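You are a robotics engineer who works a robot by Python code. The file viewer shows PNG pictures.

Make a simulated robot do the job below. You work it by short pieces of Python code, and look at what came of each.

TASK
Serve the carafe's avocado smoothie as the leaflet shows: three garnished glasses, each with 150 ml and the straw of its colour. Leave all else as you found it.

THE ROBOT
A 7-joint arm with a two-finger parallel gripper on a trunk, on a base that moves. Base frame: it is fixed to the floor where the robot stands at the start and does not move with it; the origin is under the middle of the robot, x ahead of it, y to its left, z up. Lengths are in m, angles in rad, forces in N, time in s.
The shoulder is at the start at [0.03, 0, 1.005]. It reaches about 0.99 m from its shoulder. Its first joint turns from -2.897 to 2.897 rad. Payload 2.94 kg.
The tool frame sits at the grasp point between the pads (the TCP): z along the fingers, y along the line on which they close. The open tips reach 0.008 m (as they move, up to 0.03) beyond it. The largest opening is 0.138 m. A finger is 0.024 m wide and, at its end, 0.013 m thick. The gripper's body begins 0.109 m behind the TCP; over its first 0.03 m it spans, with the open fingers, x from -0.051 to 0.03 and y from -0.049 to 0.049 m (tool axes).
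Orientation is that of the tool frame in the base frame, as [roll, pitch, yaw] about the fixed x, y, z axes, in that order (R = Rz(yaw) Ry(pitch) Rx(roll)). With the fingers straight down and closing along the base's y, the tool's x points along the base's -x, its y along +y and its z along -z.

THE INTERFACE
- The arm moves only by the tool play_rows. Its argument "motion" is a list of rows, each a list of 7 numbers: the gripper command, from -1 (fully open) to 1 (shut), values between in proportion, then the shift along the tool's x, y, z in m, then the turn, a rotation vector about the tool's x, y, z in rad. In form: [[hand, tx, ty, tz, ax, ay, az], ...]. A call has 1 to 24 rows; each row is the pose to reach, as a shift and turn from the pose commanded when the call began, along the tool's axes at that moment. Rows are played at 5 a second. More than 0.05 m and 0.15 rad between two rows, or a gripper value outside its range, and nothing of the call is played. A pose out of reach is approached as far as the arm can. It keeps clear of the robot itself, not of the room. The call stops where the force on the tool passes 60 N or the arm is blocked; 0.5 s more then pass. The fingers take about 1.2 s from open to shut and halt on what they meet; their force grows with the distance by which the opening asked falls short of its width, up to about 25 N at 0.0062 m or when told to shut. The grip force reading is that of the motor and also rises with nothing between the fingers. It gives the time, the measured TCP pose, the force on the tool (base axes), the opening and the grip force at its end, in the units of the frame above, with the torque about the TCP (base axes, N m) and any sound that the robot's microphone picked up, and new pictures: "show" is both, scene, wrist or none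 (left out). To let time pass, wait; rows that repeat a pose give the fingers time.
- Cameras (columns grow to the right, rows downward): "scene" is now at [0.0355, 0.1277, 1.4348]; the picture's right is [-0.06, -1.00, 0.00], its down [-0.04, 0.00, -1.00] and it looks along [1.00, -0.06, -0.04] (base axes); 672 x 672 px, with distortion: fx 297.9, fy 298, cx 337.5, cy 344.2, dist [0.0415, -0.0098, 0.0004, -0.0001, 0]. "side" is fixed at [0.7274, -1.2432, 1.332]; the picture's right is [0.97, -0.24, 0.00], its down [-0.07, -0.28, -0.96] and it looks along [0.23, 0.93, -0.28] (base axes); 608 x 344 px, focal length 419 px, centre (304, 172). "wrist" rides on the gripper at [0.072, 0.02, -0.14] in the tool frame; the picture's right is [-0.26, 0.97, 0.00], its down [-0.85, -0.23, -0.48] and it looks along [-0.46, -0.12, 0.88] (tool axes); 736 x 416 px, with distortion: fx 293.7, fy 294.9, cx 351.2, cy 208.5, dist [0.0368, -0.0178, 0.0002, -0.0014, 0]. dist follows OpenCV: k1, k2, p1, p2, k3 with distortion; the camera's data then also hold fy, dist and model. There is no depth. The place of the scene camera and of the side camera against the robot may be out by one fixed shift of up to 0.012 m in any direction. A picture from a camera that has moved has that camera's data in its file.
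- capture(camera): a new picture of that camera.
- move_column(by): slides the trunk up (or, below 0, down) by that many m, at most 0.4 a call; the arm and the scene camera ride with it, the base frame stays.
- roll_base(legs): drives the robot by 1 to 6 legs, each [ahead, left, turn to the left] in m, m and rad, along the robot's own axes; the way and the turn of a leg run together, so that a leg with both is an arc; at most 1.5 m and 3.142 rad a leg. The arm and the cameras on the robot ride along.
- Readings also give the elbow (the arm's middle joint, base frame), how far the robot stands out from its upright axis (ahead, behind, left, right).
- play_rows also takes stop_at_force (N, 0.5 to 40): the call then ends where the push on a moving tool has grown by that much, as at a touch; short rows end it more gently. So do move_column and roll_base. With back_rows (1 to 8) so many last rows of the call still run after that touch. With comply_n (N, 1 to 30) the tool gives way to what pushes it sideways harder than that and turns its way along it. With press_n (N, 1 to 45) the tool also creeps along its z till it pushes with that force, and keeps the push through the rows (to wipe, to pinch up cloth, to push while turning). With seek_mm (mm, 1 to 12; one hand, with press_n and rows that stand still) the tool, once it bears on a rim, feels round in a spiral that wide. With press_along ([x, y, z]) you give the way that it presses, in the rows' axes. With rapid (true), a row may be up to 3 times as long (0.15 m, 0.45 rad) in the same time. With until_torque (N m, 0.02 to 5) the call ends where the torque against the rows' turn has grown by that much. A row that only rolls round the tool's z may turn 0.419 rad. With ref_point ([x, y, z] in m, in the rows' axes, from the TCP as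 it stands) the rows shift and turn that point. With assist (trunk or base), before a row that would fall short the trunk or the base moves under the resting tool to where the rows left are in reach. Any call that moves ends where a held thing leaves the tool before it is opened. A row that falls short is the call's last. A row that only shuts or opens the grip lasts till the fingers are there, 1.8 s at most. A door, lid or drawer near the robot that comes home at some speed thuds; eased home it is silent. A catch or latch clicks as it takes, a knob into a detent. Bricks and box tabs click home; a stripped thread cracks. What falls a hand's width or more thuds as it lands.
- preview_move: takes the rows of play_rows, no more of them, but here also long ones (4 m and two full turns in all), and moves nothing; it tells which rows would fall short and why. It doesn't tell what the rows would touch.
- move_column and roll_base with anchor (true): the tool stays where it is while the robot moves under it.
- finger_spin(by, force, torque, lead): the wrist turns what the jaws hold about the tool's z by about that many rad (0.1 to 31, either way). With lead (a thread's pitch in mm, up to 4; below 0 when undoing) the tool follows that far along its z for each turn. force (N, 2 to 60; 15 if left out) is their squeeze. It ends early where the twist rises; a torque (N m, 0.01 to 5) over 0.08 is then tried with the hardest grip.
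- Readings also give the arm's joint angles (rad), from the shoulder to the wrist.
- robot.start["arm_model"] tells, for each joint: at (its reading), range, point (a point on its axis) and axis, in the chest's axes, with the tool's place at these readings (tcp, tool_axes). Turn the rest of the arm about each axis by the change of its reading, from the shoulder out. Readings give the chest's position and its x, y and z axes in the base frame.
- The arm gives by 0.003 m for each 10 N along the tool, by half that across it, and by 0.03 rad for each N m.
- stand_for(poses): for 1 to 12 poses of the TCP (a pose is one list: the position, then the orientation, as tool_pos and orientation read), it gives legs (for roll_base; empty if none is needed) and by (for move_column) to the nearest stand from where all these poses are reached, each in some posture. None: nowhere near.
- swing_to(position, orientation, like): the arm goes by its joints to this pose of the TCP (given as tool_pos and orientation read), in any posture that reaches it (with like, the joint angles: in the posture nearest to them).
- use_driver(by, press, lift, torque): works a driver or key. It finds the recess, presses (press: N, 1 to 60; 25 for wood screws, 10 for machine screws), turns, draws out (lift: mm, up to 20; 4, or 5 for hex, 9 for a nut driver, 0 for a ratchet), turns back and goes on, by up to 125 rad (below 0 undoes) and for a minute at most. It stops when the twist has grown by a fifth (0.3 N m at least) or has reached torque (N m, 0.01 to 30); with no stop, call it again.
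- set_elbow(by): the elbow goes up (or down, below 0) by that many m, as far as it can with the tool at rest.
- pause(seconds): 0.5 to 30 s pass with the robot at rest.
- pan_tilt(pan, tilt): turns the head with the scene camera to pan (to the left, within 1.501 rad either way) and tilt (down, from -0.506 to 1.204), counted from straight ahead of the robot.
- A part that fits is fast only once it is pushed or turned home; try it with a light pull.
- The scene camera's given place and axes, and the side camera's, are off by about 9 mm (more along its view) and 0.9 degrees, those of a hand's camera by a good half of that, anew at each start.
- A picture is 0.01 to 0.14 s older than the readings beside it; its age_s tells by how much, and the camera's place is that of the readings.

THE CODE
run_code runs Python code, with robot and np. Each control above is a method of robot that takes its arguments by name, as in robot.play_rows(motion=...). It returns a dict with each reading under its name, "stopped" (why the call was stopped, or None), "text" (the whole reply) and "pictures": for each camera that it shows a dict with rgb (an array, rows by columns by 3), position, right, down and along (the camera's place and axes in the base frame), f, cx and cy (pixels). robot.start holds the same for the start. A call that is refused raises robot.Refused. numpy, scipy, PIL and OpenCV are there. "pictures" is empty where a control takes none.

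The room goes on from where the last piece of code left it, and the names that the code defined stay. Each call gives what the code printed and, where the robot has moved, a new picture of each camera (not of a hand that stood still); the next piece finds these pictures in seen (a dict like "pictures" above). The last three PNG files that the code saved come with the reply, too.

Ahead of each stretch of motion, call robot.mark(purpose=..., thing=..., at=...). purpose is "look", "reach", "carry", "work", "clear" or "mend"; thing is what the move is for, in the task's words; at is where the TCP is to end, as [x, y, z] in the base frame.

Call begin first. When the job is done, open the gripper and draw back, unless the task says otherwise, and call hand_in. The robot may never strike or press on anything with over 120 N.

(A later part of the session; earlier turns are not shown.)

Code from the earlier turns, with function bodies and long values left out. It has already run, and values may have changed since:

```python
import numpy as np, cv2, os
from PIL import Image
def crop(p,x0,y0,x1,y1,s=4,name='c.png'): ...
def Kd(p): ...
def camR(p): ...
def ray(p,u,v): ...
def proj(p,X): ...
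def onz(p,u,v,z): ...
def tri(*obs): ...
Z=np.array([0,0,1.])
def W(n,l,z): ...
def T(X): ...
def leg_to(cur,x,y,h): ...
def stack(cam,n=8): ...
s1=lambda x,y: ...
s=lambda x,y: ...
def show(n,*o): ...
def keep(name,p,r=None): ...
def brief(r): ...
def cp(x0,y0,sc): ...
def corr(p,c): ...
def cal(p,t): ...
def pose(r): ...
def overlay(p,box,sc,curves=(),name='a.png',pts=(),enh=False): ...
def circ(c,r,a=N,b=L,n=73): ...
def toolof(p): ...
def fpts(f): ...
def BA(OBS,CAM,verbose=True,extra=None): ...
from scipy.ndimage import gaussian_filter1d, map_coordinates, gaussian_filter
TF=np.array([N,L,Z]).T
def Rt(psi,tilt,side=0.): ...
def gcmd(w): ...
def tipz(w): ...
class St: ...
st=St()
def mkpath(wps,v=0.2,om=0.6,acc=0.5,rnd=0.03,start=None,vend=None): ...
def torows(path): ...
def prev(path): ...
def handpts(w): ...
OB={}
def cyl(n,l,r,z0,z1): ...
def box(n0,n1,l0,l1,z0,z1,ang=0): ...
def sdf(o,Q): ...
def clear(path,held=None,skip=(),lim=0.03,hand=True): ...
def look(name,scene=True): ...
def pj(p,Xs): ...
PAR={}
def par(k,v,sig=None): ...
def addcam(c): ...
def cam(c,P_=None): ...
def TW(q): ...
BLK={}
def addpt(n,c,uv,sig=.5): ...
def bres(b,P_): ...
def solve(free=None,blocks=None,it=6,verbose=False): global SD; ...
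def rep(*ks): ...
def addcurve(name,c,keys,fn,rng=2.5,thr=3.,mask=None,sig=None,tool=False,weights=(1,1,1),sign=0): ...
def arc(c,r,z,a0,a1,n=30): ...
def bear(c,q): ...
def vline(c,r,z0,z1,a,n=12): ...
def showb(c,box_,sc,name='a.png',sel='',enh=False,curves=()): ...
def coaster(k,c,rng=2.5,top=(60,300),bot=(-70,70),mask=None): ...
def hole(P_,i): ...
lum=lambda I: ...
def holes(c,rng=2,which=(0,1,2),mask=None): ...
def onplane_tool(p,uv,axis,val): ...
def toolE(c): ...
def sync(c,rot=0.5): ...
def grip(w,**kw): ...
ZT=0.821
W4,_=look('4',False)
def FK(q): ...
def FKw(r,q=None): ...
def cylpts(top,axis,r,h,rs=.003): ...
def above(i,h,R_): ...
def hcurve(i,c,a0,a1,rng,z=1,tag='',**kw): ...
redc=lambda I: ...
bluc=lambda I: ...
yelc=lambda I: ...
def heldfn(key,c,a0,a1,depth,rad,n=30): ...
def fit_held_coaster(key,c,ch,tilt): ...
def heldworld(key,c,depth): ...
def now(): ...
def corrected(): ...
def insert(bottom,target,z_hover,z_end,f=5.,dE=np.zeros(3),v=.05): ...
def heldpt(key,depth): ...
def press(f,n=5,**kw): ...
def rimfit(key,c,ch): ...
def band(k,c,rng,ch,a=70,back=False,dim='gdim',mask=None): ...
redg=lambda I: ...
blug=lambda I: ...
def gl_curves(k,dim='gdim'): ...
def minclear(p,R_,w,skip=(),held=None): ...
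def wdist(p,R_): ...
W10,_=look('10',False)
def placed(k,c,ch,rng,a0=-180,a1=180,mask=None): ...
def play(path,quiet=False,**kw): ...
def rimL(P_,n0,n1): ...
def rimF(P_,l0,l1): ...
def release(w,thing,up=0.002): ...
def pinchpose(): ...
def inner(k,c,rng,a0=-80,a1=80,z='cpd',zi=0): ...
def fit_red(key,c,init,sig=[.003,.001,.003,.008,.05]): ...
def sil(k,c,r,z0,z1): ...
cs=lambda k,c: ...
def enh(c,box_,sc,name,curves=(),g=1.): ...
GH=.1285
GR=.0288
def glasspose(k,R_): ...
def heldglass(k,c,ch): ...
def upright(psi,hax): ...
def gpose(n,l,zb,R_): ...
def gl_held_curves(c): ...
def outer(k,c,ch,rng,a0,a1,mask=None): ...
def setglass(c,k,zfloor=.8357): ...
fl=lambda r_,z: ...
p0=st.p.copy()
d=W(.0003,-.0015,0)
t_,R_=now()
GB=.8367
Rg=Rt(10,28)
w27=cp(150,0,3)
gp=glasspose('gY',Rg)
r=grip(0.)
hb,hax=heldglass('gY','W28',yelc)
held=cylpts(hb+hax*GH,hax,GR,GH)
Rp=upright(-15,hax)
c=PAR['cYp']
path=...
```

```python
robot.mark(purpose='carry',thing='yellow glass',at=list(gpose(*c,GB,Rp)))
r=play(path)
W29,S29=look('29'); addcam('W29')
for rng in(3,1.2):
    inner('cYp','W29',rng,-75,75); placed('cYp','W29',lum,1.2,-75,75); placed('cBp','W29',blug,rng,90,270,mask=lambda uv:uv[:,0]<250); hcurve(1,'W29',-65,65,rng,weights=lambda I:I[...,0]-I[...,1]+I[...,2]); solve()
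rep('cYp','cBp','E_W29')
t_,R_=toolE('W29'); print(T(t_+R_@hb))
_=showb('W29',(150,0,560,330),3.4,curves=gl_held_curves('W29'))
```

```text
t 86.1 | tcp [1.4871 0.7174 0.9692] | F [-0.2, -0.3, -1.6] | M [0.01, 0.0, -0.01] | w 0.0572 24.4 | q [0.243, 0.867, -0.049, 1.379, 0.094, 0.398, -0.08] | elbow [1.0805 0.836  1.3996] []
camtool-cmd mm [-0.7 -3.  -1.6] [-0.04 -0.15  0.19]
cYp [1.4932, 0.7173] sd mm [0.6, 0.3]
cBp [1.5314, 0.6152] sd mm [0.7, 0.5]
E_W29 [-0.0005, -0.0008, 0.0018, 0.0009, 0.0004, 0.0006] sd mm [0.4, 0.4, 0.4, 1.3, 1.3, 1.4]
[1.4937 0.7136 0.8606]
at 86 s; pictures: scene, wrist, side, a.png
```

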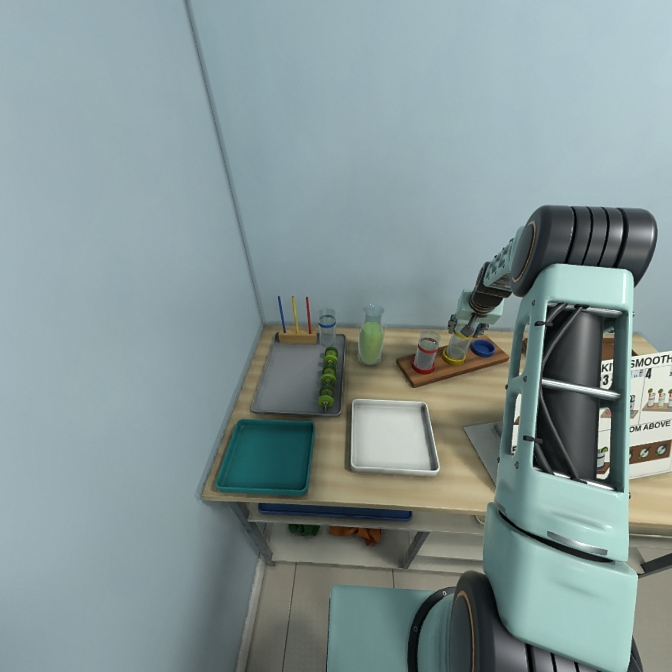

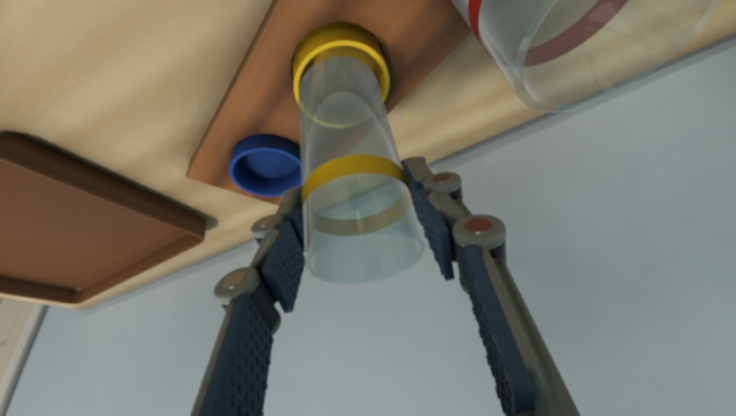

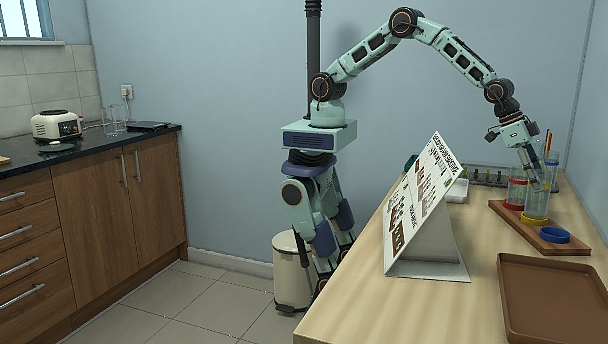

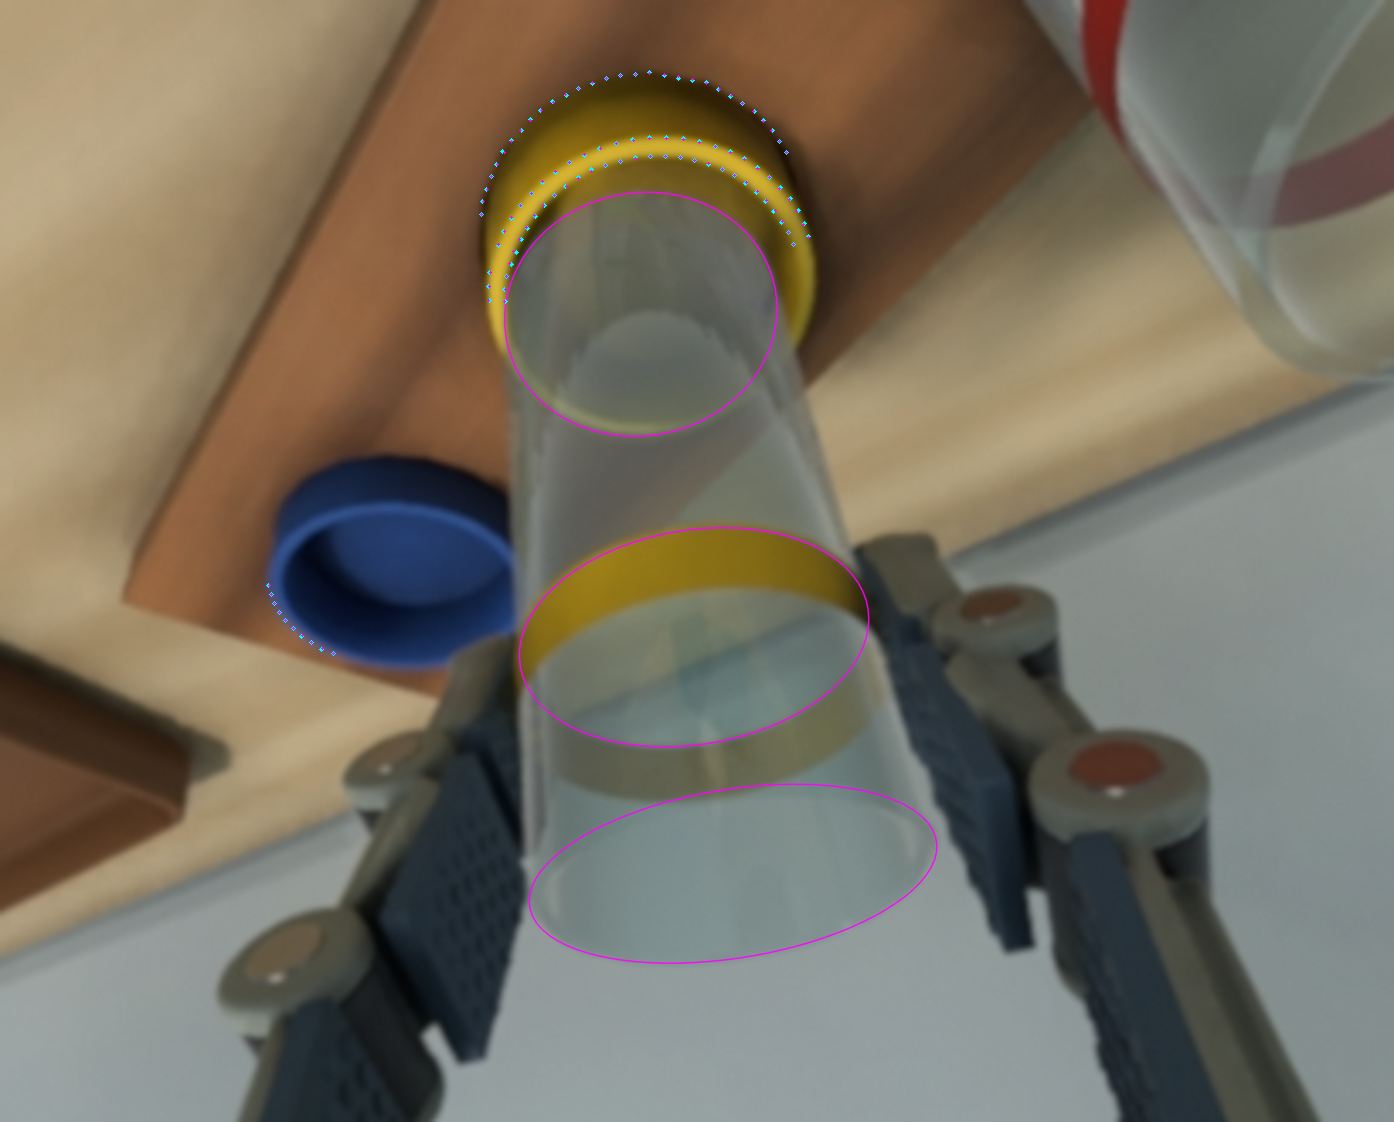

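```python
def refit(c,fn):
    addcam(c)
    for rng in(3,1.2): fn(c,rng); solve(['E_'+c])
def fY(c,rng): inner('cYp',c,min(rng,2),-75,75); hcurve(1,c,-65,65,rng,weights=lambda I:I[...,0]-I[...,1]+I[...,2]); placed('cBp',c,blug,rng,90,270,mask=lambda uv:uv[:,0]<290)
def twostage(c,k,fn,name,frac=.6):
    t_,R_=toolE(c); b=t_+R_@hb; d=W(*PAR[k],T(b)[2])-b; dz=max(T(b)[2]-.8575,.001)
    r=play([(st.p+d*frac*.6-Z*dz*.5,st.R,0),(st.p+d*frac-Z*dz,st.R,0)],quiet=True)
    w_,_=look(name,False); c='W'+name; refit(c,fn)
    t_,R_=toolE(c); b=t_+R_@hb; d=W(*PAR[k],T(b)[2])-b; print('offset mm',(d@TF*1000).round(1),'z',T(b)[2])
    p0=st.p.copy(); H=T(b)[2]-GB+.010
    r=play([(p0+d*.8-Z*z,st.R,0) for z in [.002]+list(np.arange(.005,H+.003,.004))],stop_at_force=10)
    t_,R_=now(); print('bottom',T(t_+R_@hb),PAR[k])
twostage('W29','cYp',fY,'30')
W31,_=look('31',False); addcam('W31'); _=showb('W31',(260,20,440,300),4,'b.png',curves=gl_held_curves('W31'))
```

```text
camtool-cmd mm [-1.  -1.2 -2.3] [ 0.06 -0.07  0.14]
offset mm [-0.6  0.  -0. ] z 0.8583
!! stopped in row 9: the force on the tool changed by as much as was asked; the commanded pose now lies on the row's line, as far along as the tool got
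t 89.2 | tcp [1.4877 0.7222 0.9437] | F [-0.8, 0.8, 1.7] | M [-0.08, -0.07, 0.0] | w 0.0572 23.8 | q [0.234, 0.908, -0.049, 1.386, 0.096, 0.346, -0.073] | elbow [1.0856 0.8361 1.3873] []
bottom [1.4943 0.7186 0.8368] [1.49321244 0.71725356]
camtool-cmd mm [0. 0. 0.] [-0.15 -0.36  0.28]
at 89 s; pictures: scene, wrist, side, b.png
```

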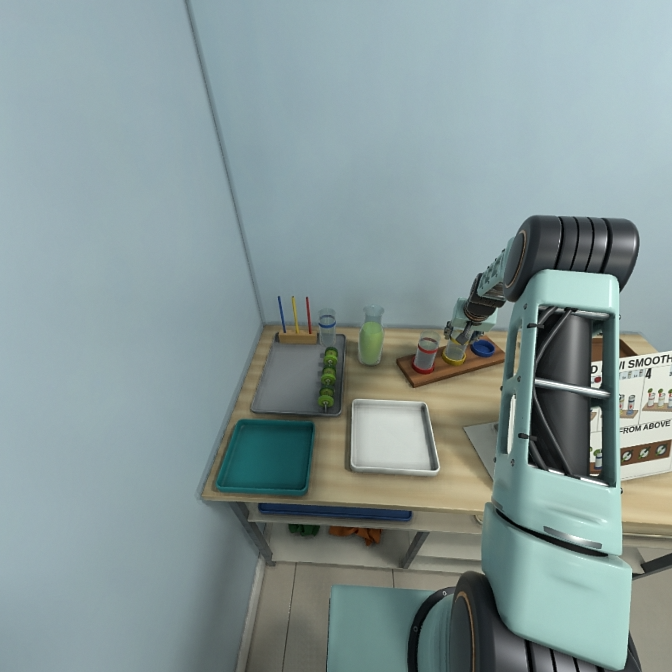

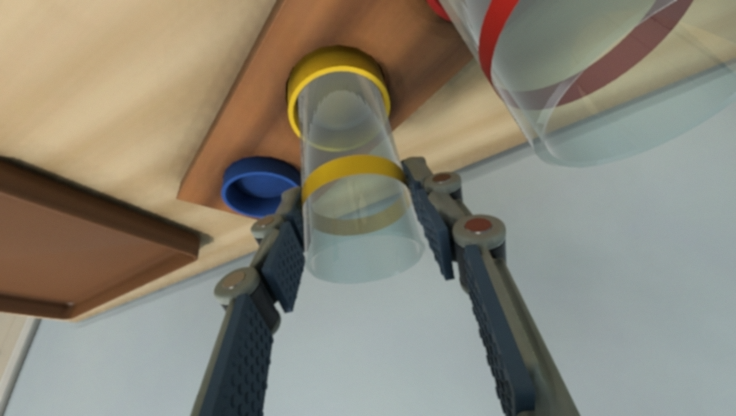

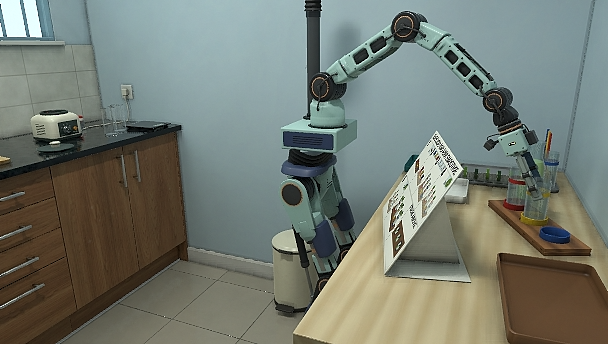

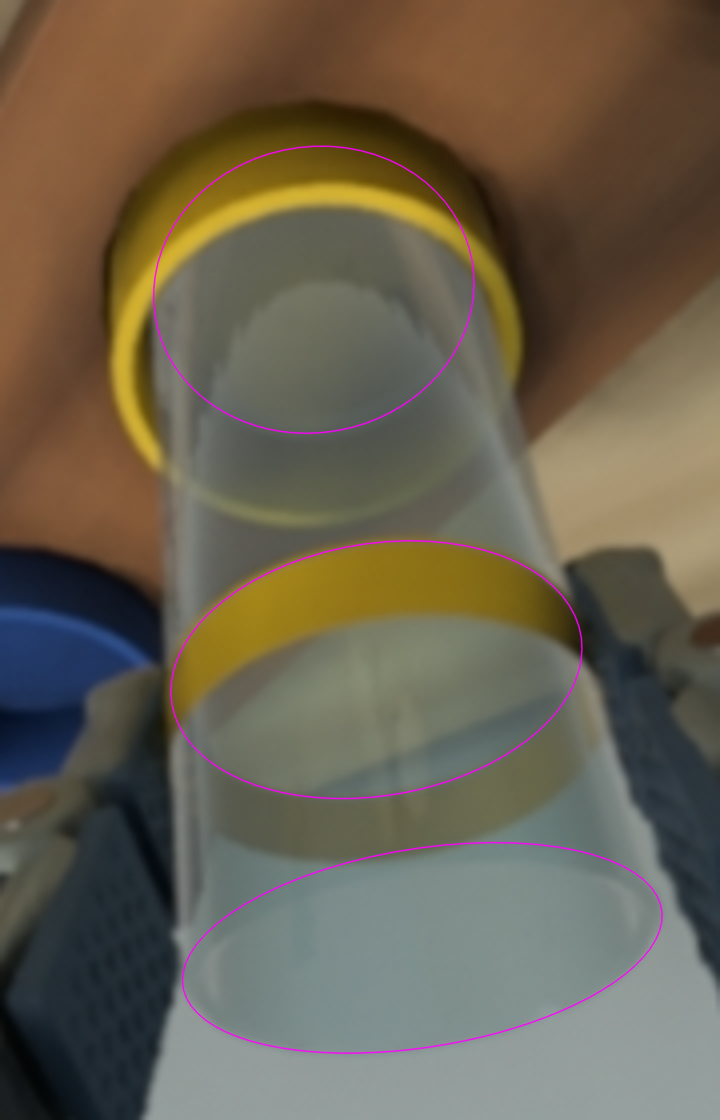

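```python
solve(); rep('gB','sR','sY','sB')
for k in('sR','sY','sB'): OB[k]=cyl(*PAR[k][:2],.0035,ZT,1.012)
OB['gYp']=cyl(1.494,.718,GR,ZT,GB+GH)
for GP in(.012,.02):
  for t in(31,36,42):
    out=[]
    for psi in(15,25,35,45):
        R_=Rt(psi,t); p=glasspose('gB',R_); out.append((psi,minclear(p,R_,.072,('gB',)),wdist(p,R_)))
    print(GP,t,[(a,float(b[0]),b[1],c_) for a,b,c_ in out])
```

```text
gB [1.5692, 1.1364] sd mm [0.8, 0.5]
sR [1.5676, 1.1965, 1.0115] sd mm [1.7, 0.5, 1.0]
sY [1.5683, 1.2412, 1.0116] sd mm [1.9, 0.7, 1.0]
sB [1.5685, 1.2865, 1.0112] sd mm [2.0, 1.0, 1.0]
0.012 31 [(15, 6.0, 'sR', 0.668), (25, 7.4, 'sR', 0.67), (35, 13.2, 'sR', 0.678), (45, 18.4, 'carN', 0.69)]
0.012 36 [(15, 6.0, 'sR', 0.649), (25, 7.0, 'sR', 0.651), (35, 9.4, 'carN', 0.659), (45, 5.3, 'carN', 0.674)]
0.012 42 [(15, 6.0, 'sR', 0.627), (25, 6.7, 'sR', 0.63), (35, -0.5, 'carN', 0.64), (45, -6.7, 'carN', 0.657)]
0.02 31 [(15, 6.9, 'sR', 0.664), (25, 10.6, 'sR', 0.666), (35, 17.3, 'sR', 0.674), (45, 18.6, 'carN', 0.686)]
0.02 36 [(15, 6.9, 'sR', 0.643), (25, 10.7, 'sR', 0.646), (35, 10.2, 'carN', 0.655), (45, 6.1, 'carN', 0.67)]
0.02 42 [(15, 7.0, 'sR', 0.621), (25, 10.8, 'sR', 0.624), (35, -0.2, 'carN', 0.635), (45, -9.0, 'carN', 0.652)]
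at 89 s; pictures: none, as the robot has not moved
```

```python
GP=.016
r=release(.076,'yellow glass',0.)
Rg=Rt(38,30); gp=glasspose('gB',Rg)
path=mkpath([(st.p-st.R[:,2]*.075,st.R,.076),(W(1.41,.85,1.07),Rt(-3,28)),(W(1.42,1.06,1.09),Rt(22,29)),(gp-Rg[:,2]*.12+W(0,.015,0),Rg),(gp-Rg[:,2]*.055,Rg,.074)],v=.22,rnd=.04)
clear(path); prev(path)
robot.mark(purpose='reach',thing='blue glass',at=list(gp))
r=play(path)
W32,S32=look('32'); addcam('W32')
for rng in(3,1.5):
    band('gB','W32',rng,blug); solve()
rep('gB','E_W32')
_=showb('W32',(150,0,600,416),3,curves=cs('gB','W32')+[TW([[*PAR[k][:2],.862],PAR[k]]) for k in('sR','sY','sB')])
```

```text
t 89.8 | tcp [1.4865 0.7211 0.9417] | F [-0.5, 0.4, 0.2] | M [0.02, 0.03, -0.01] | w 0.0758 0.1 | q [0.23, 0.911, -0.054, 1.381, 0.094, 0.356, -0.07] | elbow [1.087  0.8373 1.3876] ['mean force: [0.21, 0.17, 0.46]']
clear: {'gYp': (np.float64(8.0), 0.3, [-0.008, -0.042, 0.024]), 'gB': (np.float64(14.0), 15.0, [-0.008, 0.041, 0.024]), 'gRp': (np.float64(15.7), 1.7, [0.008, 0.047, 0.024]), 'carN': (np.float64(23.3), 11.3, [0.008, -0.047, 0.024])} rows 16
preview: every row is in reach
t 93.6 | tcp [1.5419 1.1141 0.9791] | F [0.4, 0.2, -0.6] | M [0.02, -0.01, -0.01] | w 0.0743 0.0 | q [-0.038, 1.065, 0.312, 0.998, -0.026, 0.639, -0.515] | elbow [1.122  0.9338 1.3393] []
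camtool-cmd mm [ 1.  -1.7 -1.3] [-0.03  0.1   0.1 ]
gB [1.5695, 1.1364] sd mm [0.7, 0.4]
E_W32 [0.0001, -0.0007, -0.0002, 0.0005, 0.0001, -0.0001] sd mm [0.5, 0.4, 0.7, 1.4, 1.4, 1.5]
at 94 s; pictures: scene, wrist, side, a.png
```

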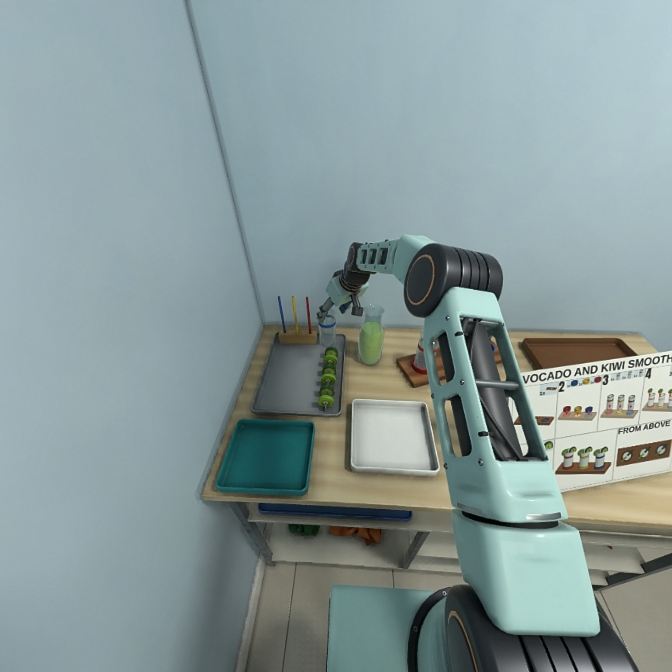

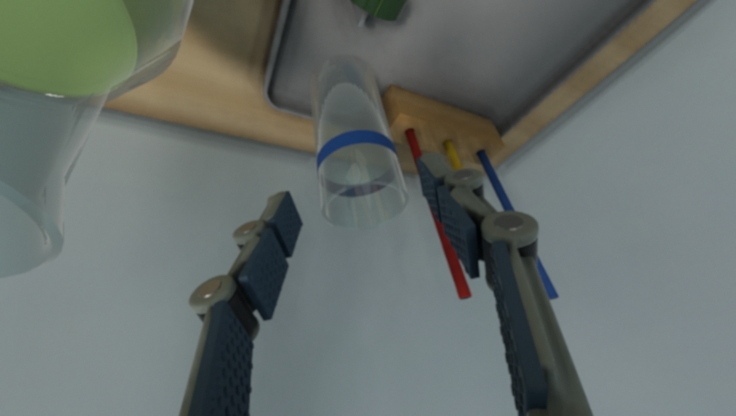

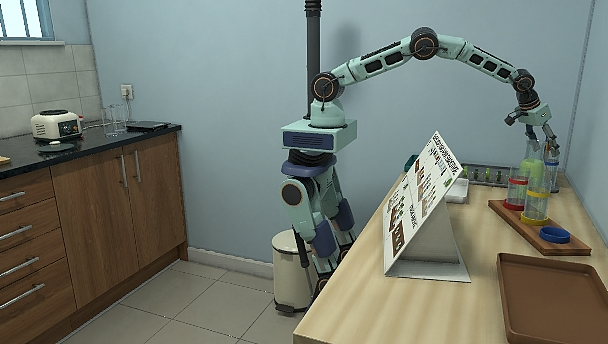

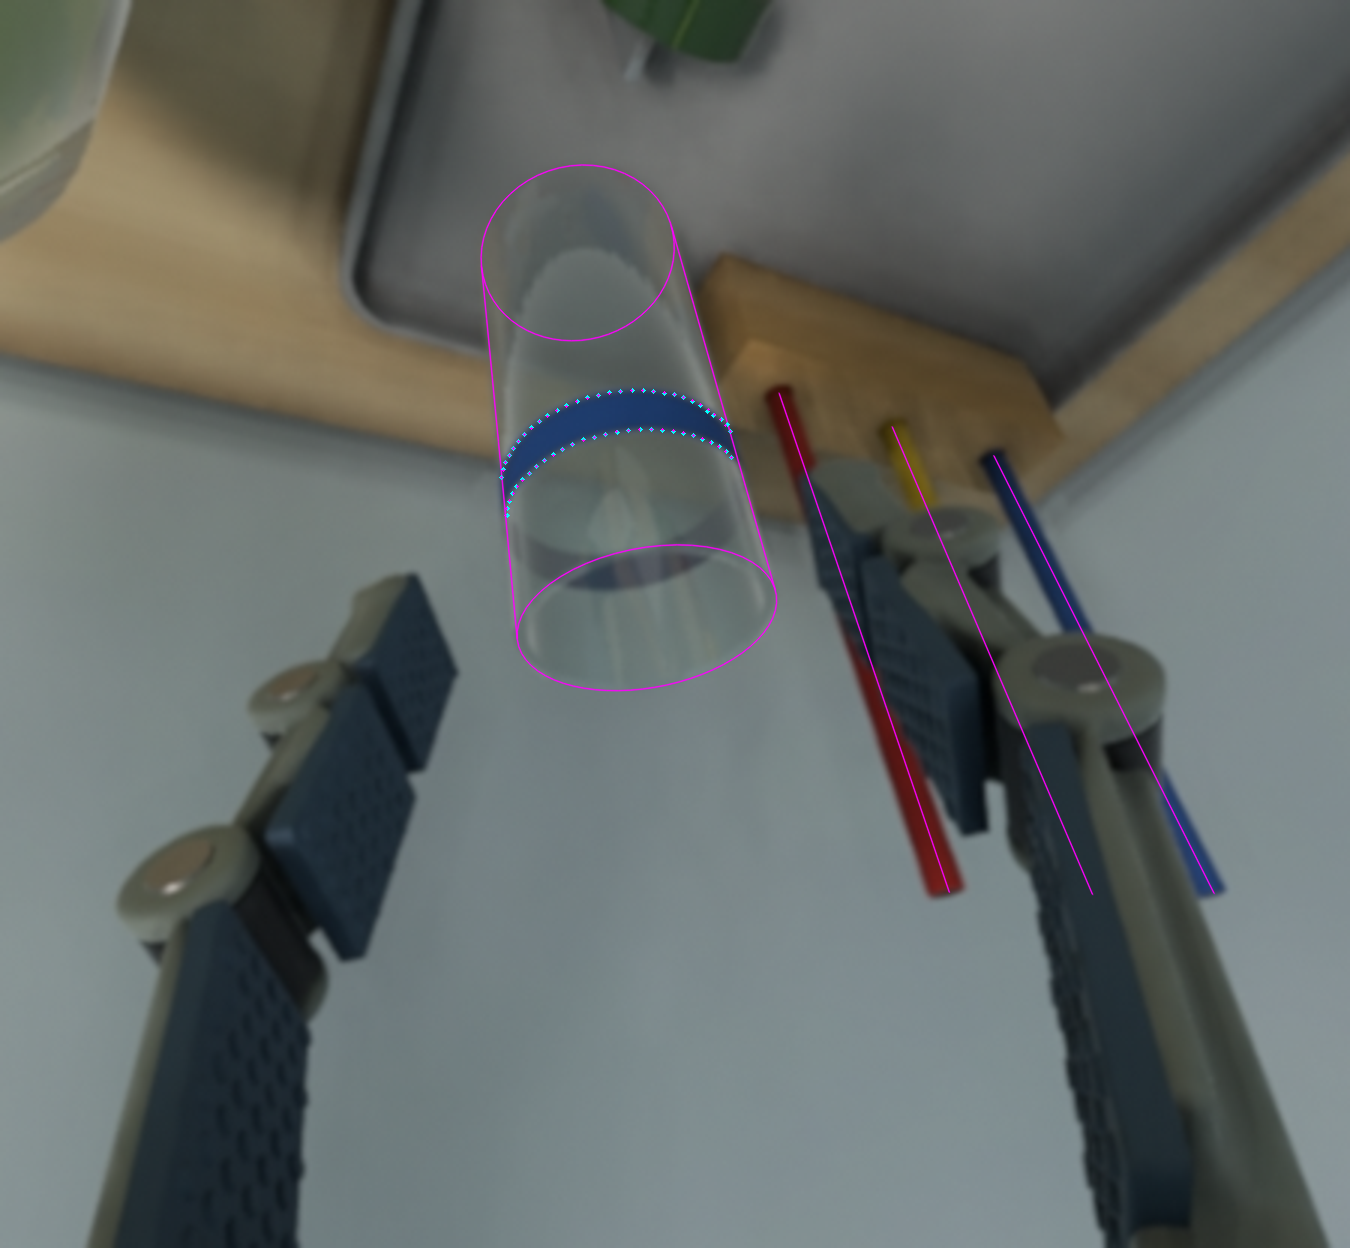

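```python
w32=cp(150,0,3); addpt('sR','W32',w32(946,893),.6); addpt('sB','W32',w32(1212,892),.6); addpt('sBb','W32',w32(993,457),.6)
def unproj_profile(c,cen,box_r=.055,z0=.81,z1=1.04,sc=5000):
    cc=cam(c); v=T(cc['position'])[:2]-cen; v/=np.linalg.norm(v); u=np.array([v[1],-v[0]])*-1
    rr=np.arange(-box_r,box_r,1/sc); zz=np.arange(z1,z0,-1/sc); Rr,Zz=np.meshgrid(rr,zz)
    Q=np.c_[cen[0]+Rr.ravel()*u[0],cen[1]+Rr.ravel()*u[1],Zz.ravel()]; uv=pj(cc,TW(Q)).astype(np.float32)
    im=cv2.remap(cc['rgb'],uv[:,0].reshape(Rr.shape),uv[:,1].reshape(Rr.shape),cv2.INTER_CUBIC)
    f=im.astype(float); bl=gaussian_filter(f,(25,25,0)); im=np.clip(bl+(f-bl)*2.5,0,255).astype(np.uint8).copy()
    for z in np.arange(.82,z1,.02): y=int((z1-z)*sc); cv2.line(im,(0,y),(15,y),(255,0,255),1); cv2.putText(im,'%.2f'%z,(16,y+4),0,.4,(255,0,255))
    for x in np.arange(-.04,.041,.01):
        for z in np.arange(.82,z1,.01): cv2.circle(im,(int((x+box_r)*sc),int((z1-z)*sc)),1,(255,0,0),-1)
    return im
cen=np.array([1.4988,.989])
Image.fromarray(np.hstack([unproj_profile(c,cen) for c in('W22','D','S24')])).save('a.png')
```

```text
at 94 s; pictures: a.png
```

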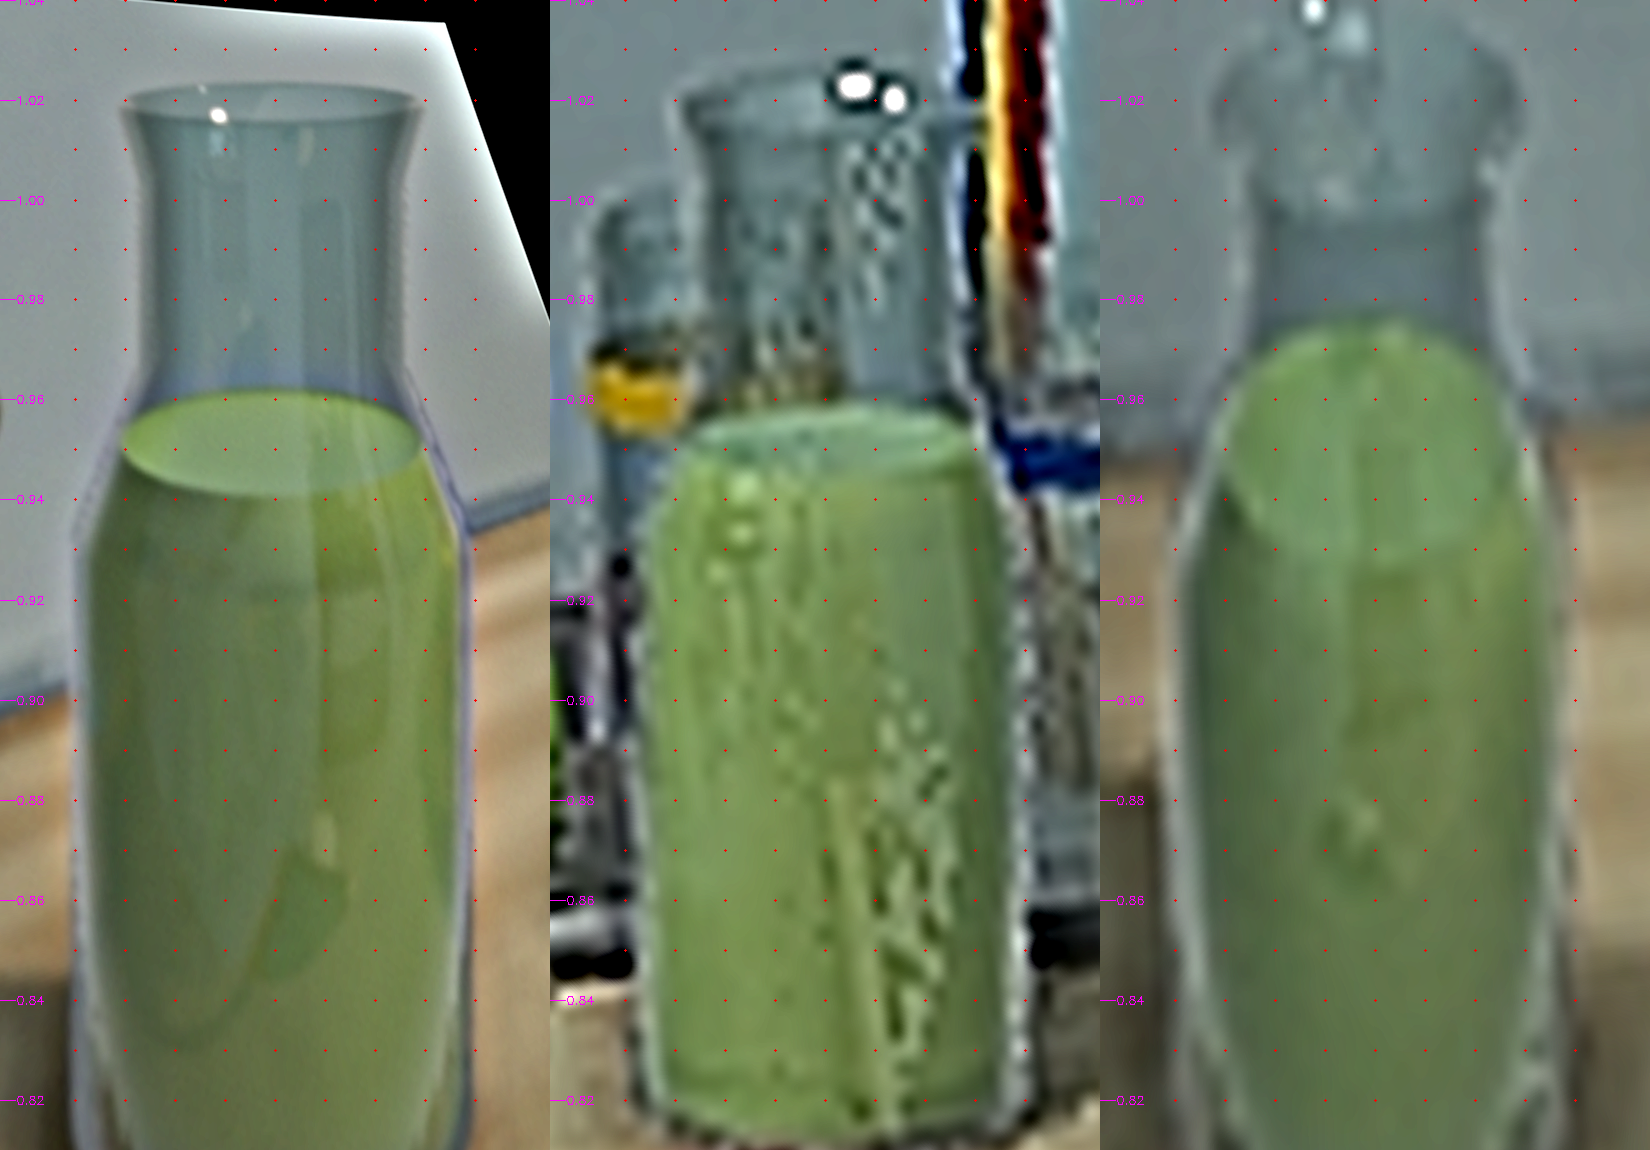

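```python
OB['car']=cyl(1.4995,.989,.040,ZT,.96); OB['carN']=cyl(1.4995,.989,.031,ZT,1.02)
sync('W32',1.); gp=glasspose('gB',Rg)
path=mkpath([(gp,Rg,.072)],v=.1,acc=.3); clear(path,lim=.025)
r=play(path,quiet=True); r=grip(0.); assert .055<r['width']<.059
W33,_=look('33',False); addcam('W33')
hb,hax=heldglass('gB','W33',blug)
sync('W33'); OB.pop('gB'); held=cylpts(hb+hax*GH,hax,GR,GH)
Rp=upright(-21,hax); c=PAR['cBp']
path=mkpath([(st.p+W(-.012,-.004,.075),st.R,0),(gpose(1.47,1.13,.975,upright(25,hax)),upright(25,hax)),(gpose(1.395,1.03,1.0,upright(10,hax)),upright(10,hax)),(gpose(1.405,.85,1.005,upright(-6,hax)),upright(-6,hax)),(gpose(1.505,.64,1.005,Rp),Rp),(gpose(c[0]-.002,c[1],.96,Rp),Rp),(gpose(*c,.864,Rp),Rp)],v=.22,rnd=.04)
clear(path,held); prev(path)
```

```text
sync mm [ 0.4 -1.8 -1.8] [-0.04  0.12  0.11]
clear: {'gB': (np.float64(6.6), 1.3, [-0.008, 0.04, 0.024]), 'sR': (np.float64(17.3), 3.0, [-0.008, 0.045, 0.024]), 'carN': (np.float64(24.8), 1.7, [0.022, -0.041, -0.117])} rows 4
t 96.2 | tcp [1.5638 1.1343 0.9329] | F [-1.1, -0.3, 0.6] | M [0.0, 0.0, -0.01] | w 0.0574 24.9 | q [-0.096, 1.225, 0.293, 0.806, -0.037, 0.658, -0.503] | elbow [1.1372 0.9509 1.2823] ['mean force: [0.15, 0.03, -0.09]']
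camtool-cmd mm [ 0.4  2.3 -0.1] [ 0.07 -0.06 -0.07]
[1.5702 1.1388] [1.5695 1.1364] bottom in tool [ 0.0465 -0.0002  0.097 ]
sync mm [ 0.4  2.3 -0.1] [ 0.07 -0.06 -0.07]
clear: {'cBp': (np.float64(6.5), 21.0, [0.045, 0.026, 0.094]), 'blk': (np.float64(11.2), 0.0, [0.024, 0.021, 0.088]), 'table': (np.float64(18.4), 0.0, [0.024, 0.008, 0.107]), 'sR': (np.float64(26.1), 0.0, [-0.03, 0.021, -0.004]), 'board': (np.float64(26.6), 21.0, [0.045, 0.026, 0.094])} rows 22
preview: every row is in reach
at 96 s; pictures: scene, wrist, side
```

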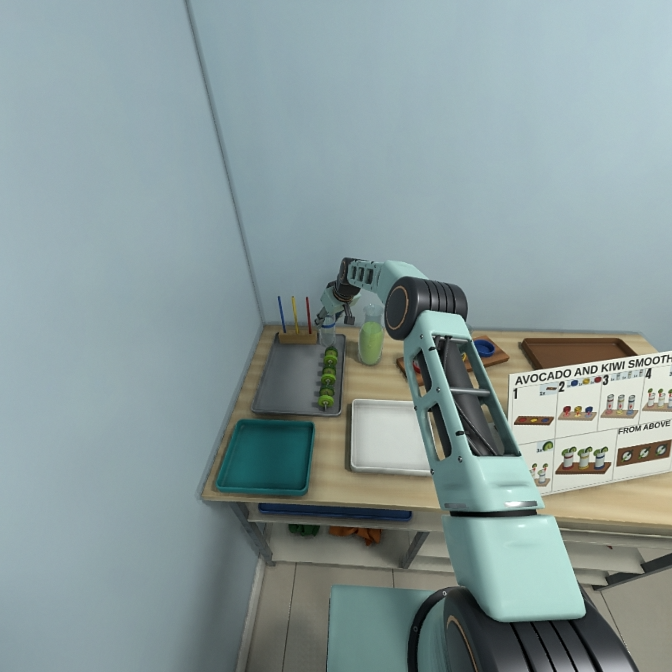

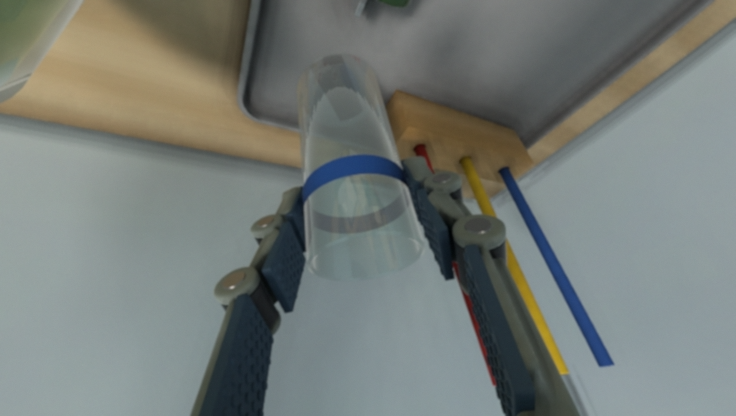

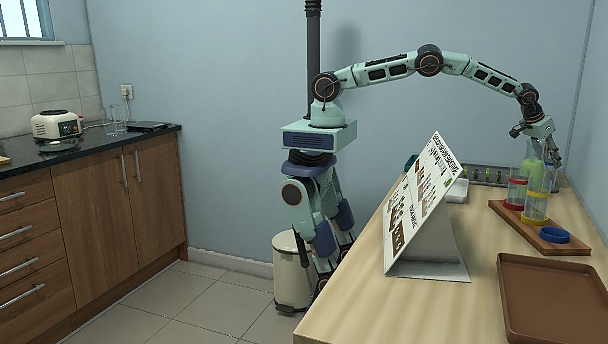

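```python
robot.mark(purpose='carry',thing='blue glass',at=list(gpose(*c,GB,Rp)))
r=play(path)
W34,S34=look('34'); addcam('W34')
def fB(c,rng): inner('cBp',c,min(rng,2),-75,75); placed('cBp',c,lum,min(rng,2),-75,75); hcurve(2,c,-65,65,rng,weights=lambda I:I[...,0]-I[...,2]*.5)
for rng in(3,1.2): fB('W34',rng); solve()
rep('cBp','E_W34')
t_,R_=toolE('W34'); print(T(t_+R_@hb))
_=showb('W34',(150,0,736,330),2.6,curves=gl_held_curves('W34'))
```

```text
t 101.2 | tcp [1.5229 0.6171 0.9719] | F [0.8, -0.7, -2.1] | M [0.03, 0.04, 0.05] | w 0.0574 24.9 | q [0.342, 1.035, -0.086, 1.047, 0.136, 0.532, -0.093] | elbow [1.1    0.7979 1.3466] []
camtool-cmd mm [-0.5 -0.9 -1.4] [-0.11 -0.36  0.03]
cBp [1.532, 0.6145] sd mm [0.6, 0.4]
E_W34 [-0.0007, -0.0001, 0.0001, -0.0002, -0.0005, -0.0003] sd mm [0.4, 0.5, 0.6, 1.4, 1.4, 1.5]
[1.5312 0.6133 0.8625]
at 101 s; pictures: scene, wrist, side, a.png
```

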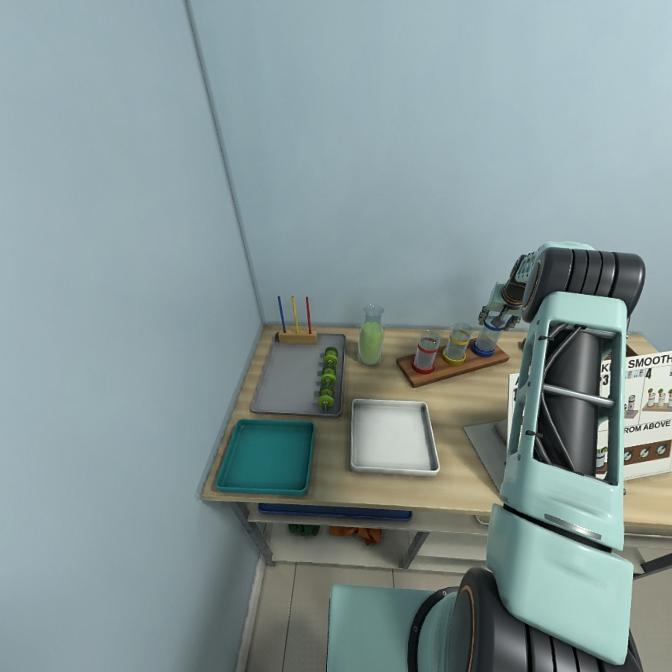

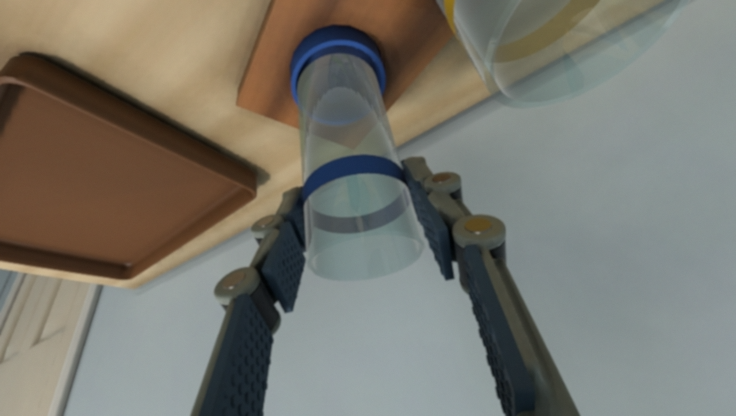

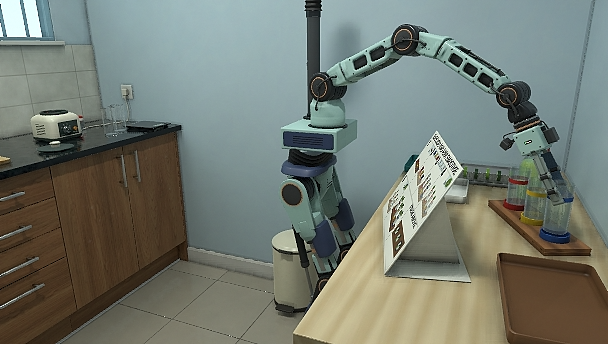

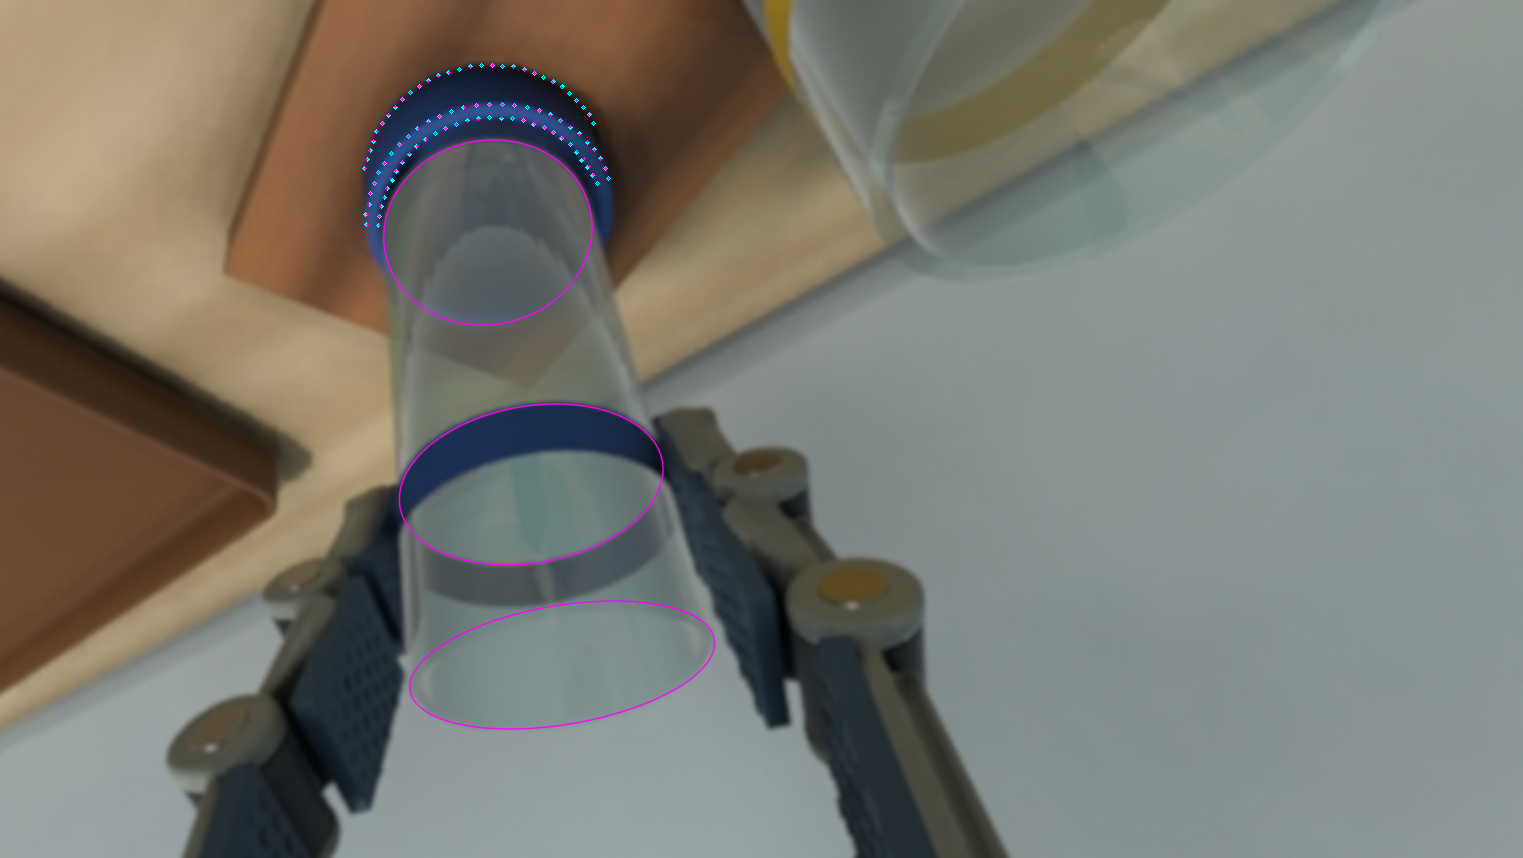

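```python
p0=st.p.copy(); d=W(.0004,.0004,0)
r=play([(p0+d-Z*z,st.R,0) for z in [.002]+list(np.arange(.005,.039,.004))],stop_at_force=10)
t_,R_=now(); print('bottom',T(t_+R_@hb),PAR['cBp'])
W35,S35=look('35'); addcam('W35'); _=showb('W35',(260,20,440,300),4,'b.png',curves=gl_held_curves('W35'))
crop(W4,60,90,260,360,5,'a.png'); crop(W10,0,170,220,330,6,'c.png')
```

```text
!! stopped in row 8: the force on the tool changed by as much as was asked; the commanded pose now lies on the row's line, as far along as the tool got
t 103.3 | tcp [1.5251 0.6172 0.9562] | F [0.8, 0.2, -1.5] | M [-0.02, -0.01, 0.02] | w 0.0574 25.0 | q [0.347, 1.059, -0.077, 1.045, 0.14, 0.504, -0.099] | elbow [1.1025 0.7932 1.3365] []
bottom [1.5334 0.6143 0.849 ] [1.53198534 0.61452547]
camtool-cmd mm [0. 0. 0.] [-0.02 -0.72  0.04]
at 103 s; pictures: scene, wrist, side, b.png, a.png, c.png
```

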